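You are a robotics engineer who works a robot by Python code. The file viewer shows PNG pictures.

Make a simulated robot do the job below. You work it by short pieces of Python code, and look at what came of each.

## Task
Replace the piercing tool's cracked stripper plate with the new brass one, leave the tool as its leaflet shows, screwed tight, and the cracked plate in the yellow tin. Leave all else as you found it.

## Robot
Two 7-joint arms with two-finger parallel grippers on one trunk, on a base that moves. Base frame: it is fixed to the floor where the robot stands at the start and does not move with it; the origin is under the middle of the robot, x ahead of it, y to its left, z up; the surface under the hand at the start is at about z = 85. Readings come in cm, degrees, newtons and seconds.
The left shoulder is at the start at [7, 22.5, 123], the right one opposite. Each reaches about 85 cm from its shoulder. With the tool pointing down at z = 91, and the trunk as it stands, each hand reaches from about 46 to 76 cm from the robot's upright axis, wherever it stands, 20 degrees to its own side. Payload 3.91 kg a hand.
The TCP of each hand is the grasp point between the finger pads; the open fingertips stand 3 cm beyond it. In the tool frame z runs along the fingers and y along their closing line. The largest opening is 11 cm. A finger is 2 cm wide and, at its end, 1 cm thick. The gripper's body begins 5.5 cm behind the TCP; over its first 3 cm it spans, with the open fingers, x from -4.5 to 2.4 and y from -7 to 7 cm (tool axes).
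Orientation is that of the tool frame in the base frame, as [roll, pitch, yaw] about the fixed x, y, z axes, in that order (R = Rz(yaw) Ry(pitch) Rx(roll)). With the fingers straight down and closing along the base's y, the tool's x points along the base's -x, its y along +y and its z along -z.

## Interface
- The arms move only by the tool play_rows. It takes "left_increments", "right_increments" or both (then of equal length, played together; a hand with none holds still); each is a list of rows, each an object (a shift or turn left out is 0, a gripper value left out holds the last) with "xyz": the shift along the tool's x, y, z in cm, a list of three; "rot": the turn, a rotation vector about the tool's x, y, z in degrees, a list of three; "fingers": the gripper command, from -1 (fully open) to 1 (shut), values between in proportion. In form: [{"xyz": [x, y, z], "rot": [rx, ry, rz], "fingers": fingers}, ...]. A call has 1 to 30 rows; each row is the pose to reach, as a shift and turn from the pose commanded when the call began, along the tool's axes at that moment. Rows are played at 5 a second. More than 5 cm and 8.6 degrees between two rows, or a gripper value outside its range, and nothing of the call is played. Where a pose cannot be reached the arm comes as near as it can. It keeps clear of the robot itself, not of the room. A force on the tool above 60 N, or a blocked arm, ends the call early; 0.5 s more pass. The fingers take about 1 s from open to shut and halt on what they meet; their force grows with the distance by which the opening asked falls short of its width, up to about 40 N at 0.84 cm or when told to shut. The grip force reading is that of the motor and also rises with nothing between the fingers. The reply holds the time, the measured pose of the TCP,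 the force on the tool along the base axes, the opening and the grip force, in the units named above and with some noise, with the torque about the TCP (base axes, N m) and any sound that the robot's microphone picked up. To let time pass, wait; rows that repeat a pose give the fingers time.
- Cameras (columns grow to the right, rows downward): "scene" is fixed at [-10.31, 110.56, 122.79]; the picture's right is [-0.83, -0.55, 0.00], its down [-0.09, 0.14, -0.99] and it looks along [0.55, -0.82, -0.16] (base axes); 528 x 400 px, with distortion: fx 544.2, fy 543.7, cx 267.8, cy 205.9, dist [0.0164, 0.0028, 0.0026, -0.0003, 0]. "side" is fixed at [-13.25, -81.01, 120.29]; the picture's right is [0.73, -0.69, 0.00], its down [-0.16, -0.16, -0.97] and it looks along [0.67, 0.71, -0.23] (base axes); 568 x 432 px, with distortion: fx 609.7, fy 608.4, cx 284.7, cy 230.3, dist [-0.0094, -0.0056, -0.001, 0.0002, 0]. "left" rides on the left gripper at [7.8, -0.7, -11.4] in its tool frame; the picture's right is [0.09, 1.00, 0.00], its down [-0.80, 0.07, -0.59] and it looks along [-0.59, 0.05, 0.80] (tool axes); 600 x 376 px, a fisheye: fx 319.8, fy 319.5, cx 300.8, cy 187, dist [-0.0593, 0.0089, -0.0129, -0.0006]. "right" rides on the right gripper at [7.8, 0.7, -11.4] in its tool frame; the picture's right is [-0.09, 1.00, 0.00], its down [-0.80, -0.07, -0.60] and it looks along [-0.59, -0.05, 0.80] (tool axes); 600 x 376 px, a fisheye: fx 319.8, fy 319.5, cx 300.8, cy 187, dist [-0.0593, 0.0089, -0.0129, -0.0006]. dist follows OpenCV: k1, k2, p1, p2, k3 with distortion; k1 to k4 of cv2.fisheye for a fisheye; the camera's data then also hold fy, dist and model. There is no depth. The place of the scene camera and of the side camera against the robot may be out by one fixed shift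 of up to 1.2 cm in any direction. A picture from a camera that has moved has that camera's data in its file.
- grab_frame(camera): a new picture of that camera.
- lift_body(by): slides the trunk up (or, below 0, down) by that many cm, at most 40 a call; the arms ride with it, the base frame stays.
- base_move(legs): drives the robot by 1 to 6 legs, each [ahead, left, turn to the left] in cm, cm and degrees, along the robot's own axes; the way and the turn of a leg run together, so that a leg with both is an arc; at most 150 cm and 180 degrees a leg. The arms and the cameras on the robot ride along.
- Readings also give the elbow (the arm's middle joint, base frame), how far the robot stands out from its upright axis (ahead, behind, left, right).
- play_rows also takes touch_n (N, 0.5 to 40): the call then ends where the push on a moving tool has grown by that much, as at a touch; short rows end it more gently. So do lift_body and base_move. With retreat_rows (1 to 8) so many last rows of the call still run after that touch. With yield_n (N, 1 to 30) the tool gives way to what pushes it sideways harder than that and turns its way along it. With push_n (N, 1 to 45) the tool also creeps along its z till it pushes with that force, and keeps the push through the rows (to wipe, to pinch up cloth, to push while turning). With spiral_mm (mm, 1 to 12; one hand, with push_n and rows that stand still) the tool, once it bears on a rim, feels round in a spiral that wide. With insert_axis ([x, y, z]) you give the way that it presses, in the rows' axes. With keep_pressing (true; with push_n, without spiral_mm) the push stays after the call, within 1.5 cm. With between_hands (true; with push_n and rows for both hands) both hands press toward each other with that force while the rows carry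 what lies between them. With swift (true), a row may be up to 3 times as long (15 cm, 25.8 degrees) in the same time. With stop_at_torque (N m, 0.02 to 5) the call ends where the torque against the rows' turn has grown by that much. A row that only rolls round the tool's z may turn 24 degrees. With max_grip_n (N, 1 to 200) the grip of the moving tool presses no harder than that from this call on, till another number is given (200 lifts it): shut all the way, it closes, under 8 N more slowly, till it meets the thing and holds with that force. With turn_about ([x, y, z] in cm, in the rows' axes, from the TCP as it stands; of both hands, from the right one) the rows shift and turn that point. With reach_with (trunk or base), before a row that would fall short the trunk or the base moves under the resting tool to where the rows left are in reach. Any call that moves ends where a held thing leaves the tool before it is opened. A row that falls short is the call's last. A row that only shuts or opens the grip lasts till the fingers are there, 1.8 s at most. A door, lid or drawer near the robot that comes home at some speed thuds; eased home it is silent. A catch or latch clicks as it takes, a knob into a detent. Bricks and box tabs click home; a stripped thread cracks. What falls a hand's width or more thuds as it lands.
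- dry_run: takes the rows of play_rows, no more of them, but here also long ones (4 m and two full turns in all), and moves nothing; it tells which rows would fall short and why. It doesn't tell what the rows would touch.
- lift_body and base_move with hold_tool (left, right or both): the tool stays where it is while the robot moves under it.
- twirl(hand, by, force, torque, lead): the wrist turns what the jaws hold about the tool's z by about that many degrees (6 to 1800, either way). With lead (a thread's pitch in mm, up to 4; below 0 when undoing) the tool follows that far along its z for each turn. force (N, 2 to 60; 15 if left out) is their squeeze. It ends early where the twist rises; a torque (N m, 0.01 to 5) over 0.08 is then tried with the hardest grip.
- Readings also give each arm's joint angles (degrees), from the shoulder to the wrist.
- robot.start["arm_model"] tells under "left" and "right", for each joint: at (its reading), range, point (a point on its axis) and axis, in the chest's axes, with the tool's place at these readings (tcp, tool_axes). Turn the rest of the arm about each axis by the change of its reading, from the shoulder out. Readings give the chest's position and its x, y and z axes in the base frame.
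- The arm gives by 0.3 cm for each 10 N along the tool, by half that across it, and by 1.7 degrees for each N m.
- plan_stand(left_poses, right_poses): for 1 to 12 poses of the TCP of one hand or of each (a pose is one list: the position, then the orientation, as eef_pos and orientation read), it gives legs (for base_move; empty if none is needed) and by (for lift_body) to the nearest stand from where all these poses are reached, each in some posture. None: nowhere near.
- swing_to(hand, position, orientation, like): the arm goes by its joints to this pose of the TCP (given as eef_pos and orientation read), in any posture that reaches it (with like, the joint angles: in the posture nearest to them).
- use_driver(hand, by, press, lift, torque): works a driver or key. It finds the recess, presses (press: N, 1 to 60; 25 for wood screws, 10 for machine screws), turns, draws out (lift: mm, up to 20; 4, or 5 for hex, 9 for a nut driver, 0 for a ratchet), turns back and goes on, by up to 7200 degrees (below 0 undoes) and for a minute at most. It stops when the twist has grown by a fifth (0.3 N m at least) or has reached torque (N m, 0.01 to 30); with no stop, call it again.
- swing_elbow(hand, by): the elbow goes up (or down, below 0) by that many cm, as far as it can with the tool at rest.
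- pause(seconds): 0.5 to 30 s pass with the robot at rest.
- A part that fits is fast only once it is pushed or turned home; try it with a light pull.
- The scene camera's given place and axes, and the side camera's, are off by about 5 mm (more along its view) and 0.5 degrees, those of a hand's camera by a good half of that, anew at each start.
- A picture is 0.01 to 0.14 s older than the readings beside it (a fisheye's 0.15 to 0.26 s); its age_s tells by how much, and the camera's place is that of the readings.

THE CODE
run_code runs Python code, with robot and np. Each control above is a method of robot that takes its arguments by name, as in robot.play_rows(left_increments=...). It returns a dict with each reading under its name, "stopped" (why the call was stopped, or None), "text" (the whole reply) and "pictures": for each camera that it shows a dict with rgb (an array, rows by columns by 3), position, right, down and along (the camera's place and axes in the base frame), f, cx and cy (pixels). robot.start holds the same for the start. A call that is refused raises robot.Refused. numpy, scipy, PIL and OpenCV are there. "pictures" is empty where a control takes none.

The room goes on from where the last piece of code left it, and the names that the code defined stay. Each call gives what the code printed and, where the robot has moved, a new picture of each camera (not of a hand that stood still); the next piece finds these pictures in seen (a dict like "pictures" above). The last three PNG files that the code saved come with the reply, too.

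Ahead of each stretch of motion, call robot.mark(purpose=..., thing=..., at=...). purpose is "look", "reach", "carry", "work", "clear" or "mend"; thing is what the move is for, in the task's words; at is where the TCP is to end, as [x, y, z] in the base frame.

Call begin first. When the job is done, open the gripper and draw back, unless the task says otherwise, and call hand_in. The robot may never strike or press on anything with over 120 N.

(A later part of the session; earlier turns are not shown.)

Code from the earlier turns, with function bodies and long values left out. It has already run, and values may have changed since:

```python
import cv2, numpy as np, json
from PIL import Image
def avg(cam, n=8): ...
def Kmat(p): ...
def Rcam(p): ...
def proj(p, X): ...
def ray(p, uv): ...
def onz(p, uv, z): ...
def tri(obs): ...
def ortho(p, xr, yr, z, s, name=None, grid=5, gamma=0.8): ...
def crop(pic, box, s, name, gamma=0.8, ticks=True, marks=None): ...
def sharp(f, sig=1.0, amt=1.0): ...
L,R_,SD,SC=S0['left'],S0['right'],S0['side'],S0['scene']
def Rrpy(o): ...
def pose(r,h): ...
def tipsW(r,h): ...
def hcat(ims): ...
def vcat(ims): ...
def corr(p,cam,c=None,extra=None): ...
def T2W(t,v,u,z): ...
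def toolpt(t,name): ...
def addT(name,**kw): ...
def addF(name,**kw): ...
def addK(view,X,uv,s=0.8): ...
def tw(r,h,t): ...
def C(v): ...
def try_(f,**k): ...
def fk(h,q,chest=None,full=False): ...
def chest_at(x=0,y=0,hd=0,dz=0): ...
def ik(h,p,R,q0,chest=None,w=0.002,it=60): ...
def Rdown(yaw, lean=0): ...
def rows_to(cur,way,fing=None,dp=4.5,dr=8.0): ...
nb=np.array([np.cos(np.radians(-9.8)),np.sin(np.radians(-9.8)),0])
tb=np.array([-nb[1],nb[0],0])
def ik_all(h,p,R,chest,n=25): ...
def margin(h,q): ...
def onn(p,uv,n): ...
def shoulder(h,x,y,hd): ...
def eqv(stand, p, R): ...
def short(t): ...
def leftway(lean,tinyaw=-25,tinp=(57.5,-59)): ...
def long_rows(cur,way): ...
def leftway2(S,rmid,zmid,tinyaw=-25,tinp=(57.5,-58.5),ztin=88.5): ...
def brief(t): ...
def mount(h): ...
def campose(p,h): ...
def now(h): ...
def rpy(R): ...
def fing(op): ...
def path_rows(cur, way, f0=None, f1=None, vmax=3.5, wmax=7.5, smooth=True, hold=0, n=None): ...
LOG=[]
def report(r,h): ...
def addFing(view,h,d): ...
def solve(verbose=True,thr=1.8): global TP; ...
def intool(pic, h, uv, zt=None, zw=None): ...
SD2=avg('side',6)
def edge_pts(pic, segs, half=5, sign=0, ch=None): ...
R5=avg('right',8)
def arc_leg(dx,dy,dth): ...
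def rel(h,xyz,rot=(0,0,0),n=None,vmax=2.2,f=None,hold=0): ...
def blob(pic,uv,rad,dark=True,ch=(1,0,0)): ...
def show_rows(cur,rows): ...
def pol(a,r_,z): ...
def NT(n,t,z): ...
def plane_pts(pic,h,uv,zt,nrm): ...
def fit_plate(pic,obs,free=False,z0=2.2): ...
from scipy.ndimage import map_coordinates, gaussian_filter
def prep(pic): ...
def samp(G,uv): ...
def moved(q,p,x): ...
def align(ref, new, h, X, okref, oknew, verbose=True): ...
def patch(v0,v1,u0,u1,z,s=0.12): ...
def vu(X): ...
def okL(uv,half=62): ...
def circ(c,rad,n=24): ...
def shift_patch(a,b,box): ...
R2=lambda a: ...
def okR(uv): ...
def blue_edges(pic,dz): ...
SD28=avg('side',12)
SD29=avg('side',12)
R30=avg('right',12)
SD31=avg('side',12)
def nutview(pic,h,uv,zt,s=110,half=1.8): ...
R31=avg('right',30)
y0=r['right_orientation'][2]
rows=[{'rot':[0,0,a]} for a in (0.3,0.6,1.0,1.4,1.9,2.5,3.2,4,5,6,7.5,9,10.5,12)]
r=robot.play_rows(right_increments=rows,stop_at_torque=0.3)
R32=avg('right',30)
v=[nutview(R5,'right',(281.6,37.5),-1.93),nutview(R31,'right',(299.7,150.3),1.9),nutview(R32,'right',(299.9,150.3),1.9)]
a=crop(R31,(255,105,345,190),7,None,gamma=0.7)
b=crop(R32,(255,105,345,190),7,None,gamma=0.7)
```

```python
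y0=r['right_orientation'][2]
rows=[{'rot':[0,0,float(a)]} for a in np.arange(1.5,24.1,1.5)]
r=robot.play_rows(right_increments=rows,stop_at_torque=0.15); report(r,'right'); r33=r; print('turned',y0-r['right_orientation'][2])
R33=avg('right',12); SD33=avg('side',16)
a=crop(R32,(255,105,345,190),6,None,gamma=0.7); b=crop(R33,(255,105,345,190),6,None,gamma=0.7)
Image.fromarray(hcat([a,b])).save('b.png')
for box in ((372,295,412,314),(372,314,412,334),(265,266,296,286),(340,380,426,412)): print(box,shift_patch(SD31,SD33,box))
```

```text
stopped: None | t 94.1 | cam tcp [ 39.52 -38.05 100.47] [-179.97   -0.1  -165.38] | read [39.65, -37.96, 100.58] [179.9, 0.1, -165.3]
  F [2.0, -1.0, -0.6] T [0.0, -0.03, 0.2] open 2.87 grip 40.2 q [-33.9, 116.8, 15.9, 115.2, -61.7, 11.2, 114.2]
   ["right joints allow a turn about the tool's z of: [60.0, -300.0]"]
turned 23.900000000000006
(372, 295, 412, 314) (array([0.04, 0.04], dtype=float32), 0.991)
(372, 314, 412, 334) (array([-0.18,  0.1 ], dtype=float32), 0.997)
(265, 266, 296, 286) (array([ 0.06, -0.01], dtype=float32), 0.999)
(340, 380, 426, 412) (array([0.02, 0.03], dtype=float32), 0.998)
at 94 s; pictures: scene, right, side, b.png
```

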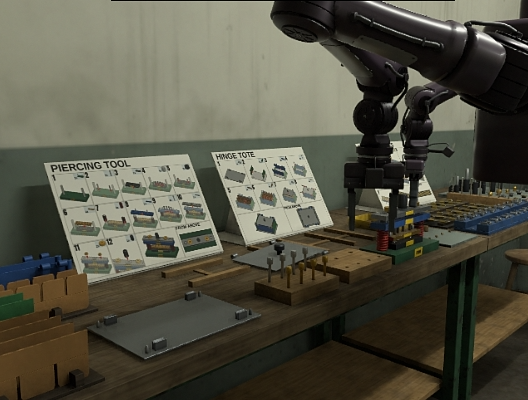

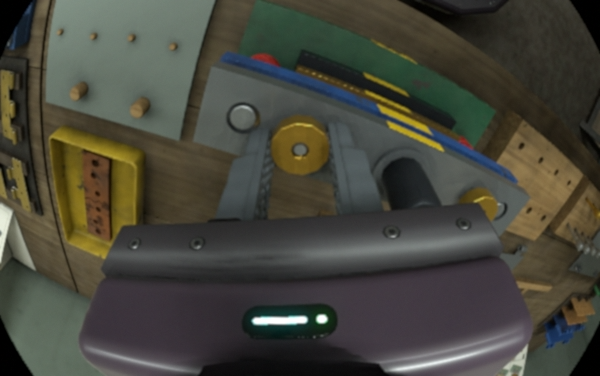

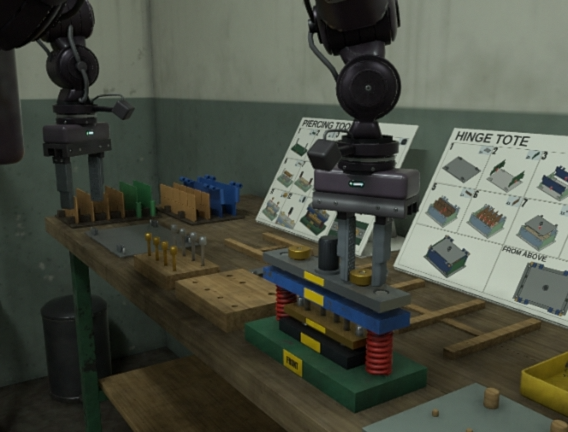

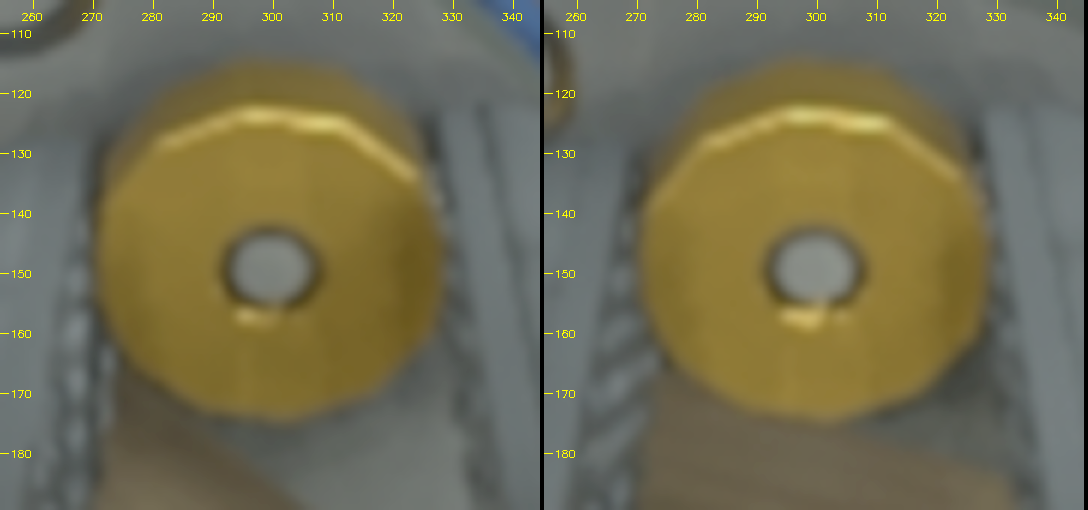

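```python
f46=fing(4.6)
robot.mark(purpose='clear',thing='right nut',at=[39.55,-37.9,105])
r=robot.play_rows(right_increments=[{'fingers':f46}]); report(r,'right')
cr=pose(r,'right'); nL=np.array([39.55,-37.93,0])+12.78*tb
way=[([cr[0][0],cr[0][1],105.3],Rdown(-152)),([nL[0]-0.2,nL[1]-1.0,105.5],Rdown(-104)),([nL[0],nL[1],103.5],Rdown(-99.8)),([nL[0],nL[1],100.6],Rdown(-99.8))]
rows=path_rows(cr,way,vmax=2.4,wmax=7.5,f1=f46,hold=1); show_rows(cr,rows)
t_=brief(try_(robot.dry_run,right_increments=rows)); print(len(rows),t_); assert 'every row' in t_
robot.mark(purpose='reach',thing='left nut',at=[round(nL[0],2),round(nL[1],2),100.5])
r=robot.play_rows(right_increments=rows); report(r,'right'); r34=r
R34=avg('right',12); SD34=avg('side',12)
crop(SD34,(250,190,370,310),7,'b.png',gamma=0.6); crop(R34,(220,80,380,235),6,'a.png',gamma=0.7)
```

```text
stopped: None | t 94.8 | cam tcp [ 39.37 -37.93 100.49] [ 179.93   -0.12 -165.97] | read [39.63, -37.75, 100.47] [179.9, 0.0, -165.7]
  F [1.4, -0.6, -0.2] T [0.0, -0.02, -0.02] open 4.56 grip 0.0 q [-34.0, 116.8, 15.9, 115.2, -61.7, 11.3, 114.7]
   ["right joints allow a turn about the tool's z of: [60.0, -300.0]"]
[ 39.6 -37.7 101.7] -162.11 0.1636363636363637
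[ 39.6 -37.7 104. ] -155.56 0.1636363636363637
[ 39.8 -36.9 105.2] -148.71 0.1636363636363637
[ 40.  -35.3 105.3] -141.54 0.1636363636363637
[ 40.3 -33.6 105.4] -134.35 0.1636363636363637
[ 40.6 -31.8 105.4] -127.15 0.1636363636363637
[ 40.9 -30.1 105.4] -119.95 0.1636363636363637
[ 41.2 -28.4 105.5] -112.76 0.1636363636363637
[ 41.5 -26.8 105.3] -105.84 0.1636363636363637
[ 41.7 -25.6 103.8] -101.11 0.1636363636363637
[ 41.7 -25.3 101.6] -99.83 0.1636363636363637
[ 41.7 -25.3 100.6] -99.8 0.1636363636363637
[ 41.7 -25.3 100.6] -99.8 0.1636363636363637
13 every row is in reach
stopped: None | t 97.7 | cam tcp [ 41.71 -25.33 100.7 ] [179.89   0.   -99.97] | read [41.86, -25.29, 100.68] [179.9, -0.1, -100.0]
  F [-0.6, -0.3, -0.5] T [-0.01, 0.0, 0.02] open 4.56 grip 0.1 q [-47.1, 137.3, 30.3, 118.9, -52.4, 14.2, 73.9]
   ["right joints allow a turn about the tool's z of: [100.0, -250.0]"]
at 98 s; pictures: scene, right, side, b.png, a.png
```

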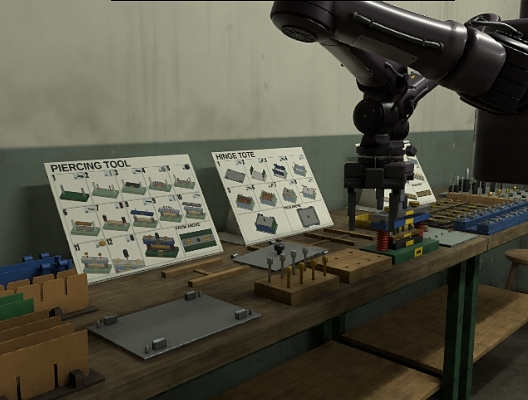

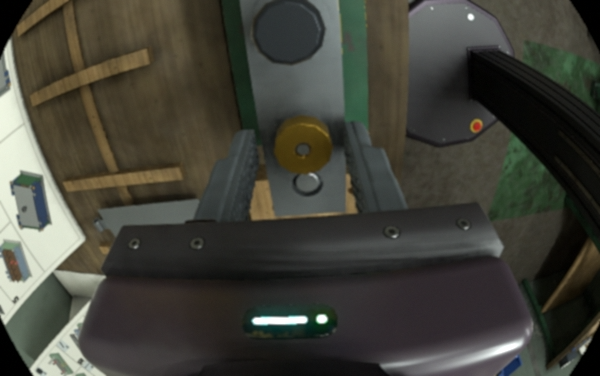

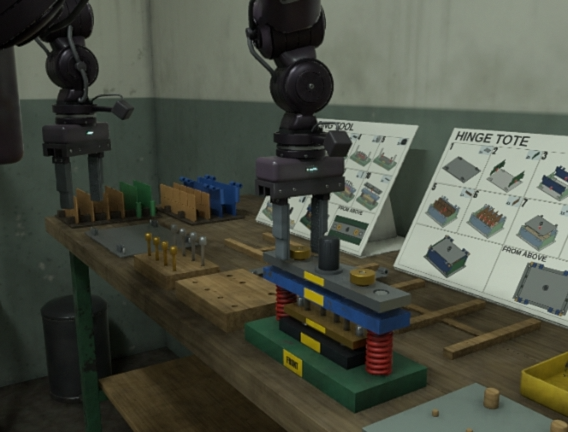

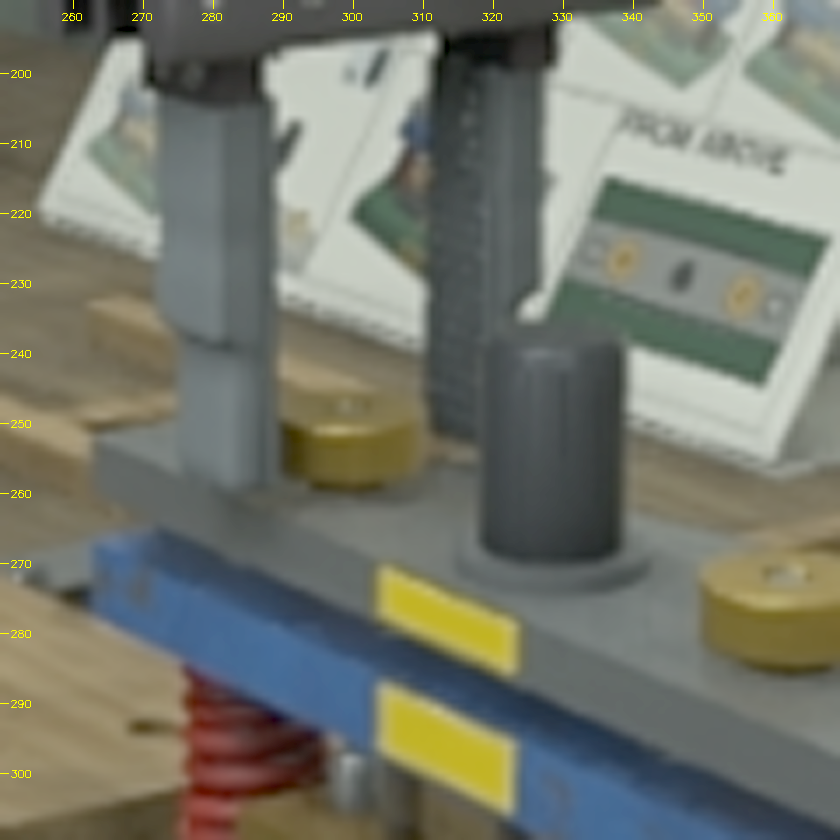

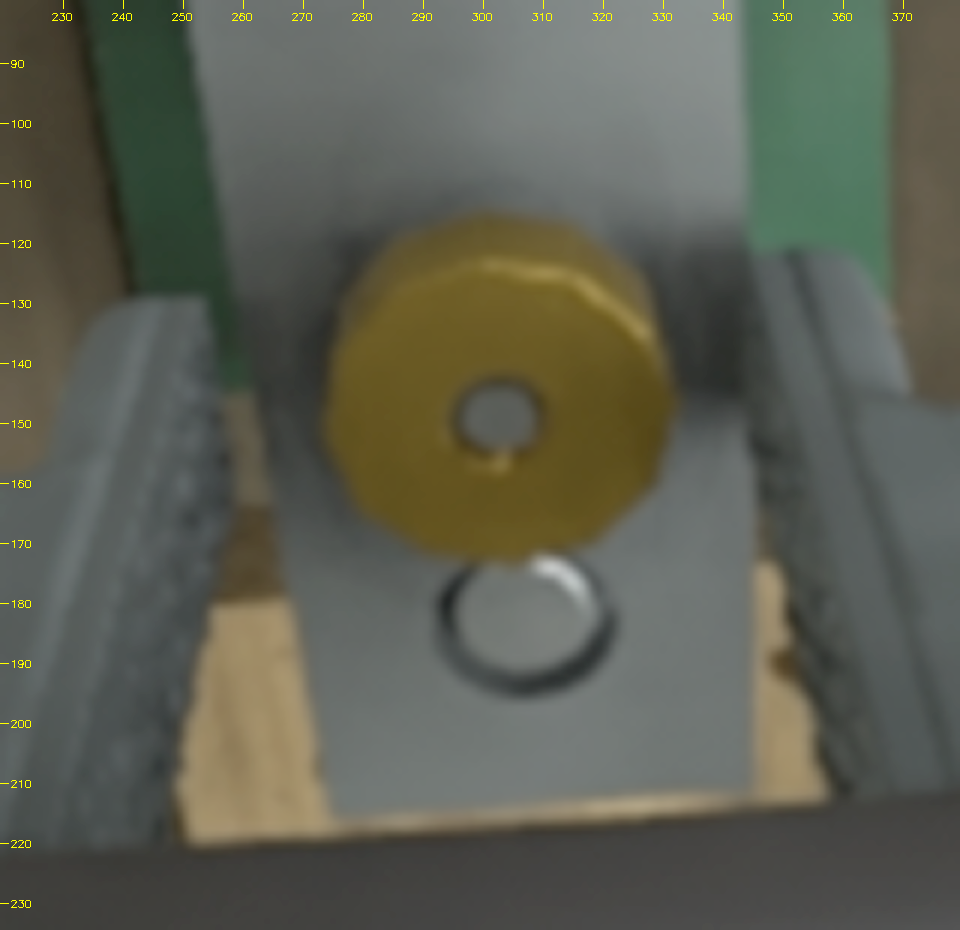

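```python
c=intool(R34,'right',[(302.7,149)],zt=2.15)[0]-intool(R32,'right',[(299.7,149.5)],zt=1.95)[0]; print(c)
robot.mark(purpose='work',thing='left nut',at=[round(nL[0],2),round(nL[1],2),100.5])
x=[float(np.clip(c[0],-0.1,0.1)),float(c[1]),0.17]
r=robot.play_rows(right_increments=[{'xyz':x,'fingers':1},{'xyz':x},{'xyz':x},{'xyz':x}]); report(r,'right'); y0=r['right_orientation'][2]
assert r['right_grip_force']>30
r=robot.play_rows(right_increments=[{'rot':[0,0,a]} for a in (1,2.5,4,6,8)],stop_at_torque=0.25); report(r,'right'); print('turned',y0-r['right_orientation'][2])
```

```text
[-0.09819965  0.14148408  0.2       ]
stopped: None | t 98.6 | cam tcp [ 41.62 -25.28 100.49] [ 179.85    0.04 -100.07] | read [41.77, -25.21, 100.54] [179.8, 0.0, -100.0]
  F [-0.3, -0.2, 1.0] T [-0.02, -0.01, -0.06] open 2.87 grip 39.8 q [-47.4, 137.4, 30.3, 118.9, -52.2, 13.9, 74.1]
   ["right joints allow a turn about the tool's z of: [100.0, -250.0]"]
stopped: None | t 100.6 | cam tcp [ 41.59 -25.35 100.48] [ 179.89   -0.   -107.4 ] | read [41.76, -25.22, 100.54] [180.0, 0.1, -107.4]
  F [4.4, -0.4, -0.3] T [-0.05, 0.01, 0.18] open 2.87 grip 39.8 q [-47.7, 136.6, 31.1, 119.3, -52.9, 13.4, 81.2]
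   ["right joints allow a turn about the tool's z of: [90.0, -250.0]"]
turned 7.400000000000006
at 101 s; pictures: scene, right, side
```

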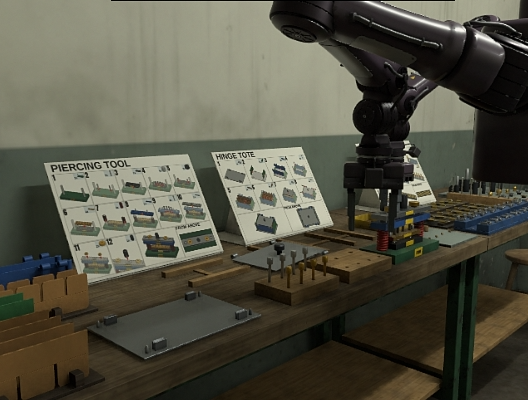

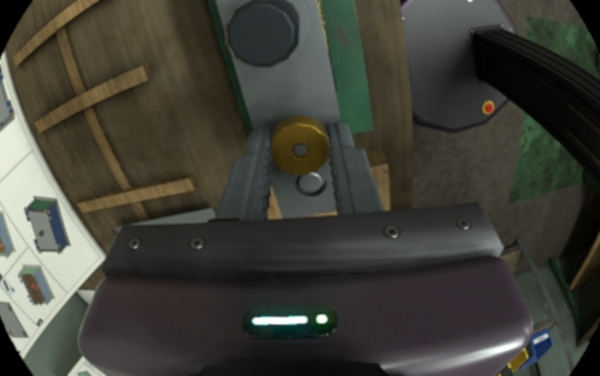

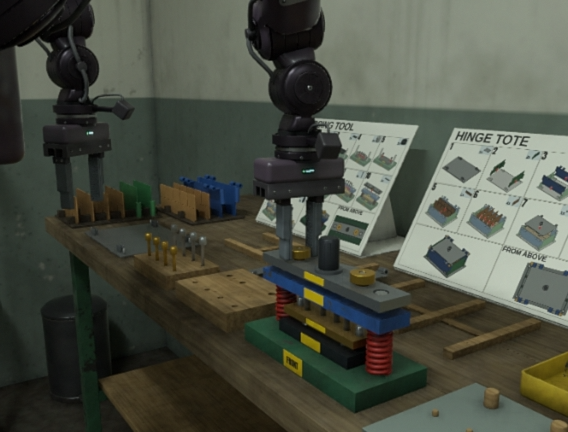

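```python
print([l for q_ in LOG for l in q_['text'].split('\n') if 'sound' in l.lower() or 'crack' in l.lower() or 'click' in l.lower() or 'thud' in l.lower()])
SD35=avg('side',40)
def vprofile(pic,x0,x1,y0,y1):
    f=pic['f32'][y0:y1,x0:x1]; return ((f[...,0]-f[...,2])/(f.sum(2)+1)).mean(1), f.mean((1,2))
for nm,pic in(('start',SD),('SD2',SD2),('SD28',SD28),('SD29',SD29),('SD31',SD31),('now',SD35)):
    out=[]
    for (x0,x1,y0,y1,which) in((358,368,279,289,0),(358,368,279,289,1),(374,386,296,306,1)):
        pr=vprofile(pic,x0,x1,y0,y1)[which]; d=np.abs(np.gradient(pr)); w=np.clip(d-0.4*d.max(),0,None); out.append(round(y0+(np.arange(len(d))*w).sum()/w.sum(),2))
    print(nm,out,shift_patch(SD,pic,(352,270,376,288)),shift_patch(SD,pic,(368,286,412,314)))
a=crop(SD,(345,260,392,300),13,None,gamma=0.7); b=crop(SD35,(345,260,392,300),13,None,gamma=0.7)
Image.fromarray(hcat([a,b])).save('b.png')
```

```text
[]
start [285.71, 285.85, 300.62] (array([0., 0.], dtype=float32), 1.0) (array([ 0., -0.], dtype=float32), 1.0)
SD2 [285.73, 285.69, 300.59] (array([-0.22,  0.07], dtype=float32), 0.972) (array([-0.04, -0.02], dtype=float32), 0.976)
SD28 [285.65, 285.62, 300.55] (array([-0.75, -0.06], dtype=float32), 0.982) (array([-0.36, -0.12], dtype=float32), 0.97)
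SD29 [285.71, 285.59, 300.42] (array([-0.39, -0.06], dtype=float32), 0.853) (array([-0.3 , -0.01], dtype=float32), 0.952)
SD31 [285.72, 285.65, 300.6] (array([-0.01, -0.06], dtype=float32), 0.973) (array([-0.31,  0.05], dtype=float32), 0.957)
now [285.8, 285.8, 300.79] (array([-0.67,  0.01], dtype=float32), 0.98) (array([-0.41,  0.09], dtype=float32), 0.94)
at 101 s; pictures: b.png
```

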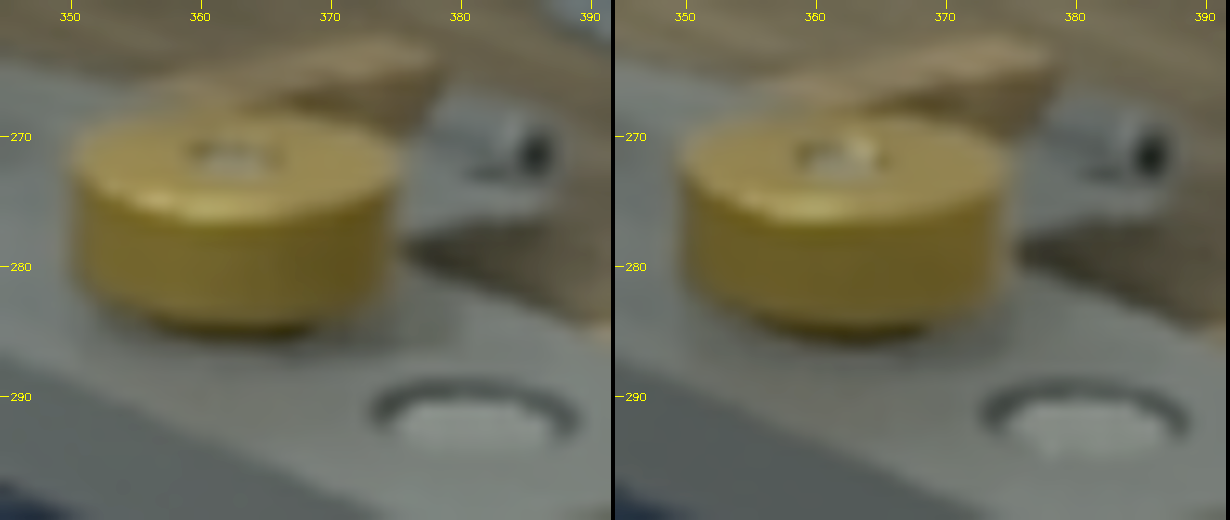

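```python
cr=pose(r,'right')
robot.mark(purpose='clear',thing='piercing tool',at=[37,-38,112])
r=robot.play_rows(right_increments=[{'fingers':fing(5.5)}]); assert r['right_opening']>5
way=[([cr[0][0],cr[0][1]-0.3,106],cr[1]),([37,-38,112],Rdown(-125))]
rows=path_rows(cr,way,vmax=3.4,f1=-1.0,hold=0)
t_=brief(try_(robot.dry_run,right_increments=rows)); print(len(rows),t_); assert 'every row' in t_
r=robot.play_rows(right_increments=rows); report(r,'right'); print(r['left_eef_pos'],r['left_opening'])
SDF=avg('side',20); SCF=avg('scene',20); RF=avg('right',8)
a=crop(SD,(240,225,435,420),4,None,gamma=0.6); b=crop(SDF,(240,225,435,420),4,None,gamma=0.6)
Image.fromarray(hcat([a,b])).save('a.png')
def dif(a,b):
    A=a['f32']/a['f32'][250:].mean(); B=b['f32']/b['f32'][250:].mean(); return np.clip(np.abs(A-B).mean(2,keepdims=True)*400,0,255).astype(np.uint8).repeat(3,2)
Image.fromarray(hcat([dif(SC,SCF),dif(SD,SDF)])).save('b.png')
crop(RF,(0,0,420,240),3,'c.png',gamma=0.7)
```

```text
7 every row is in reach
stopped: None | t 104.0 | cam tcp [ 36.58 -38.22 112.08] [ 179.7    -0.26 -125.34] | read [36.66, -38.12, 112.15] [179.7, -0.1, -125.4]
  F [0.9, -0.2, 0.4] T [0.0, 0.02, -0.02] open 11.0 grip 0.0 q [-3.7, 123.7, 3.3, 122.4, -69.6, 27.4, 74.1]
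   ["right joints allow a turn about the tool's z of: [100.0, -250.0]"]
[30.29, 14.19, 103.7] 6.37
at 104 s; pictures: scene, right, side, a.png, b.png, c.png
```

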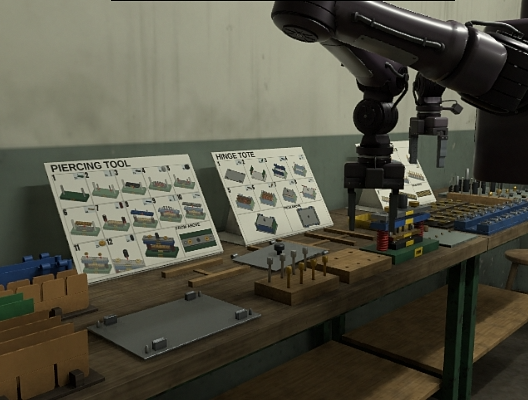

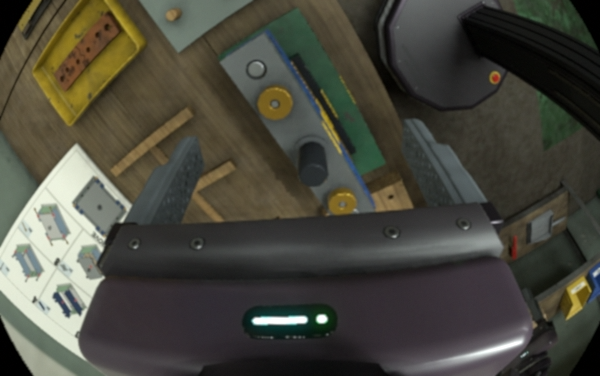

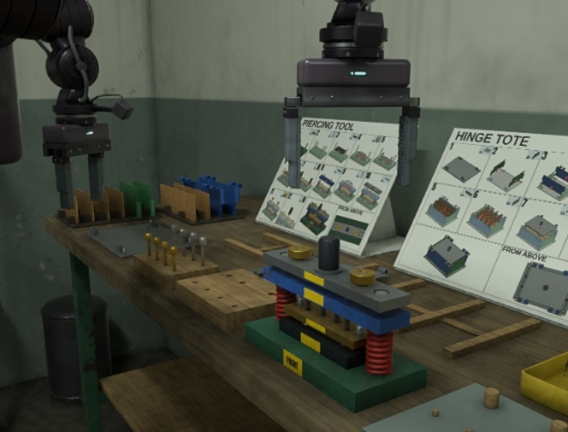

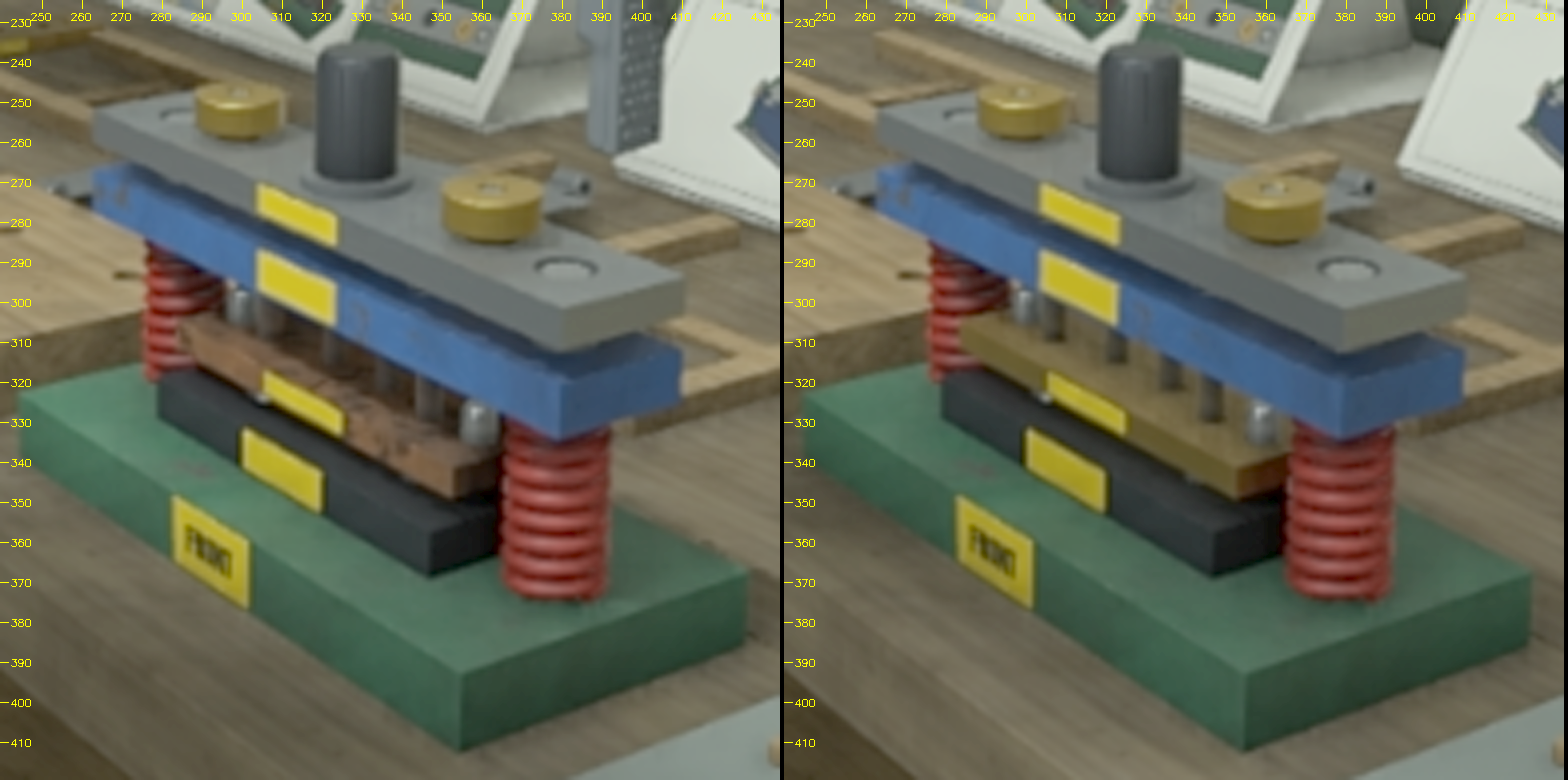

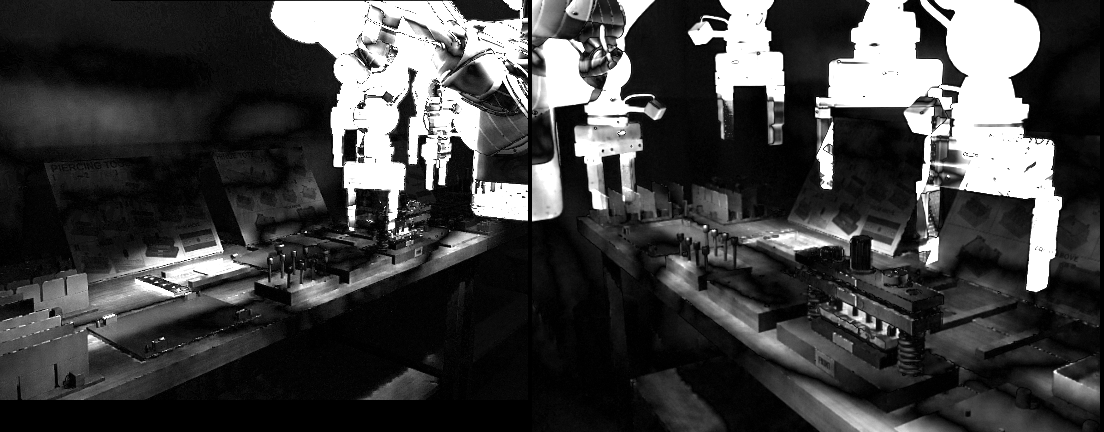

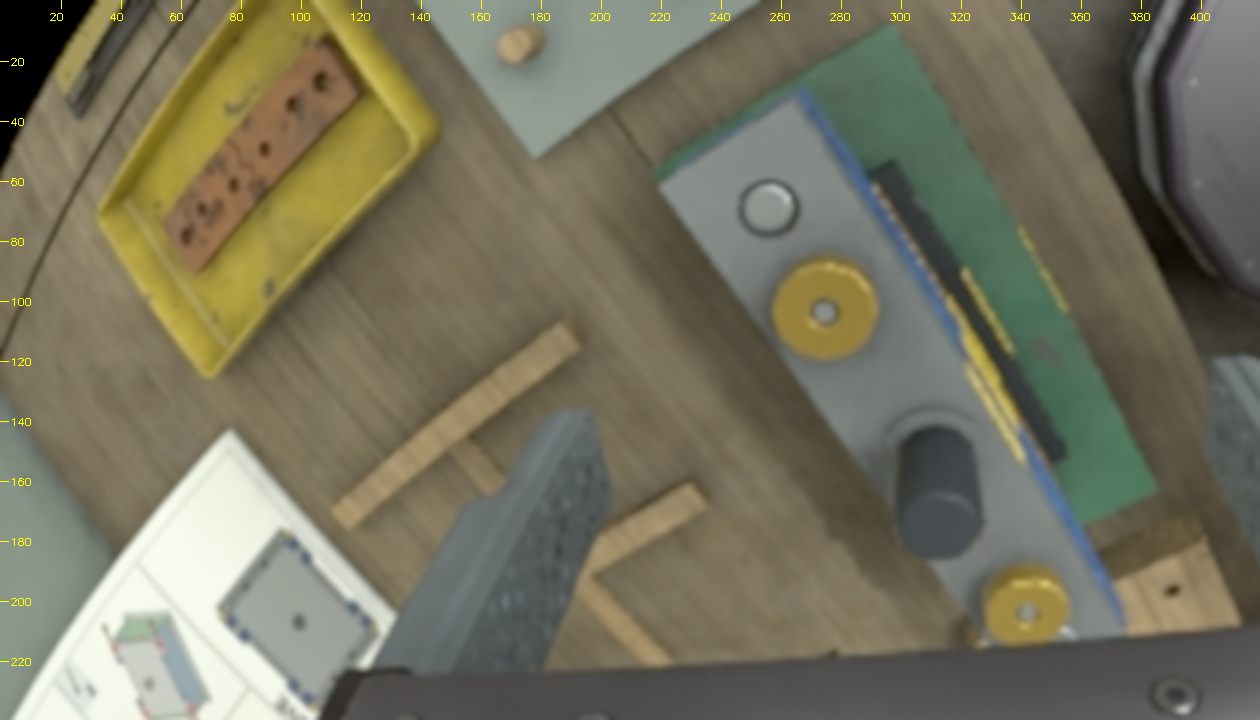

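Request:
hand_in()

```text
Handed in.
```

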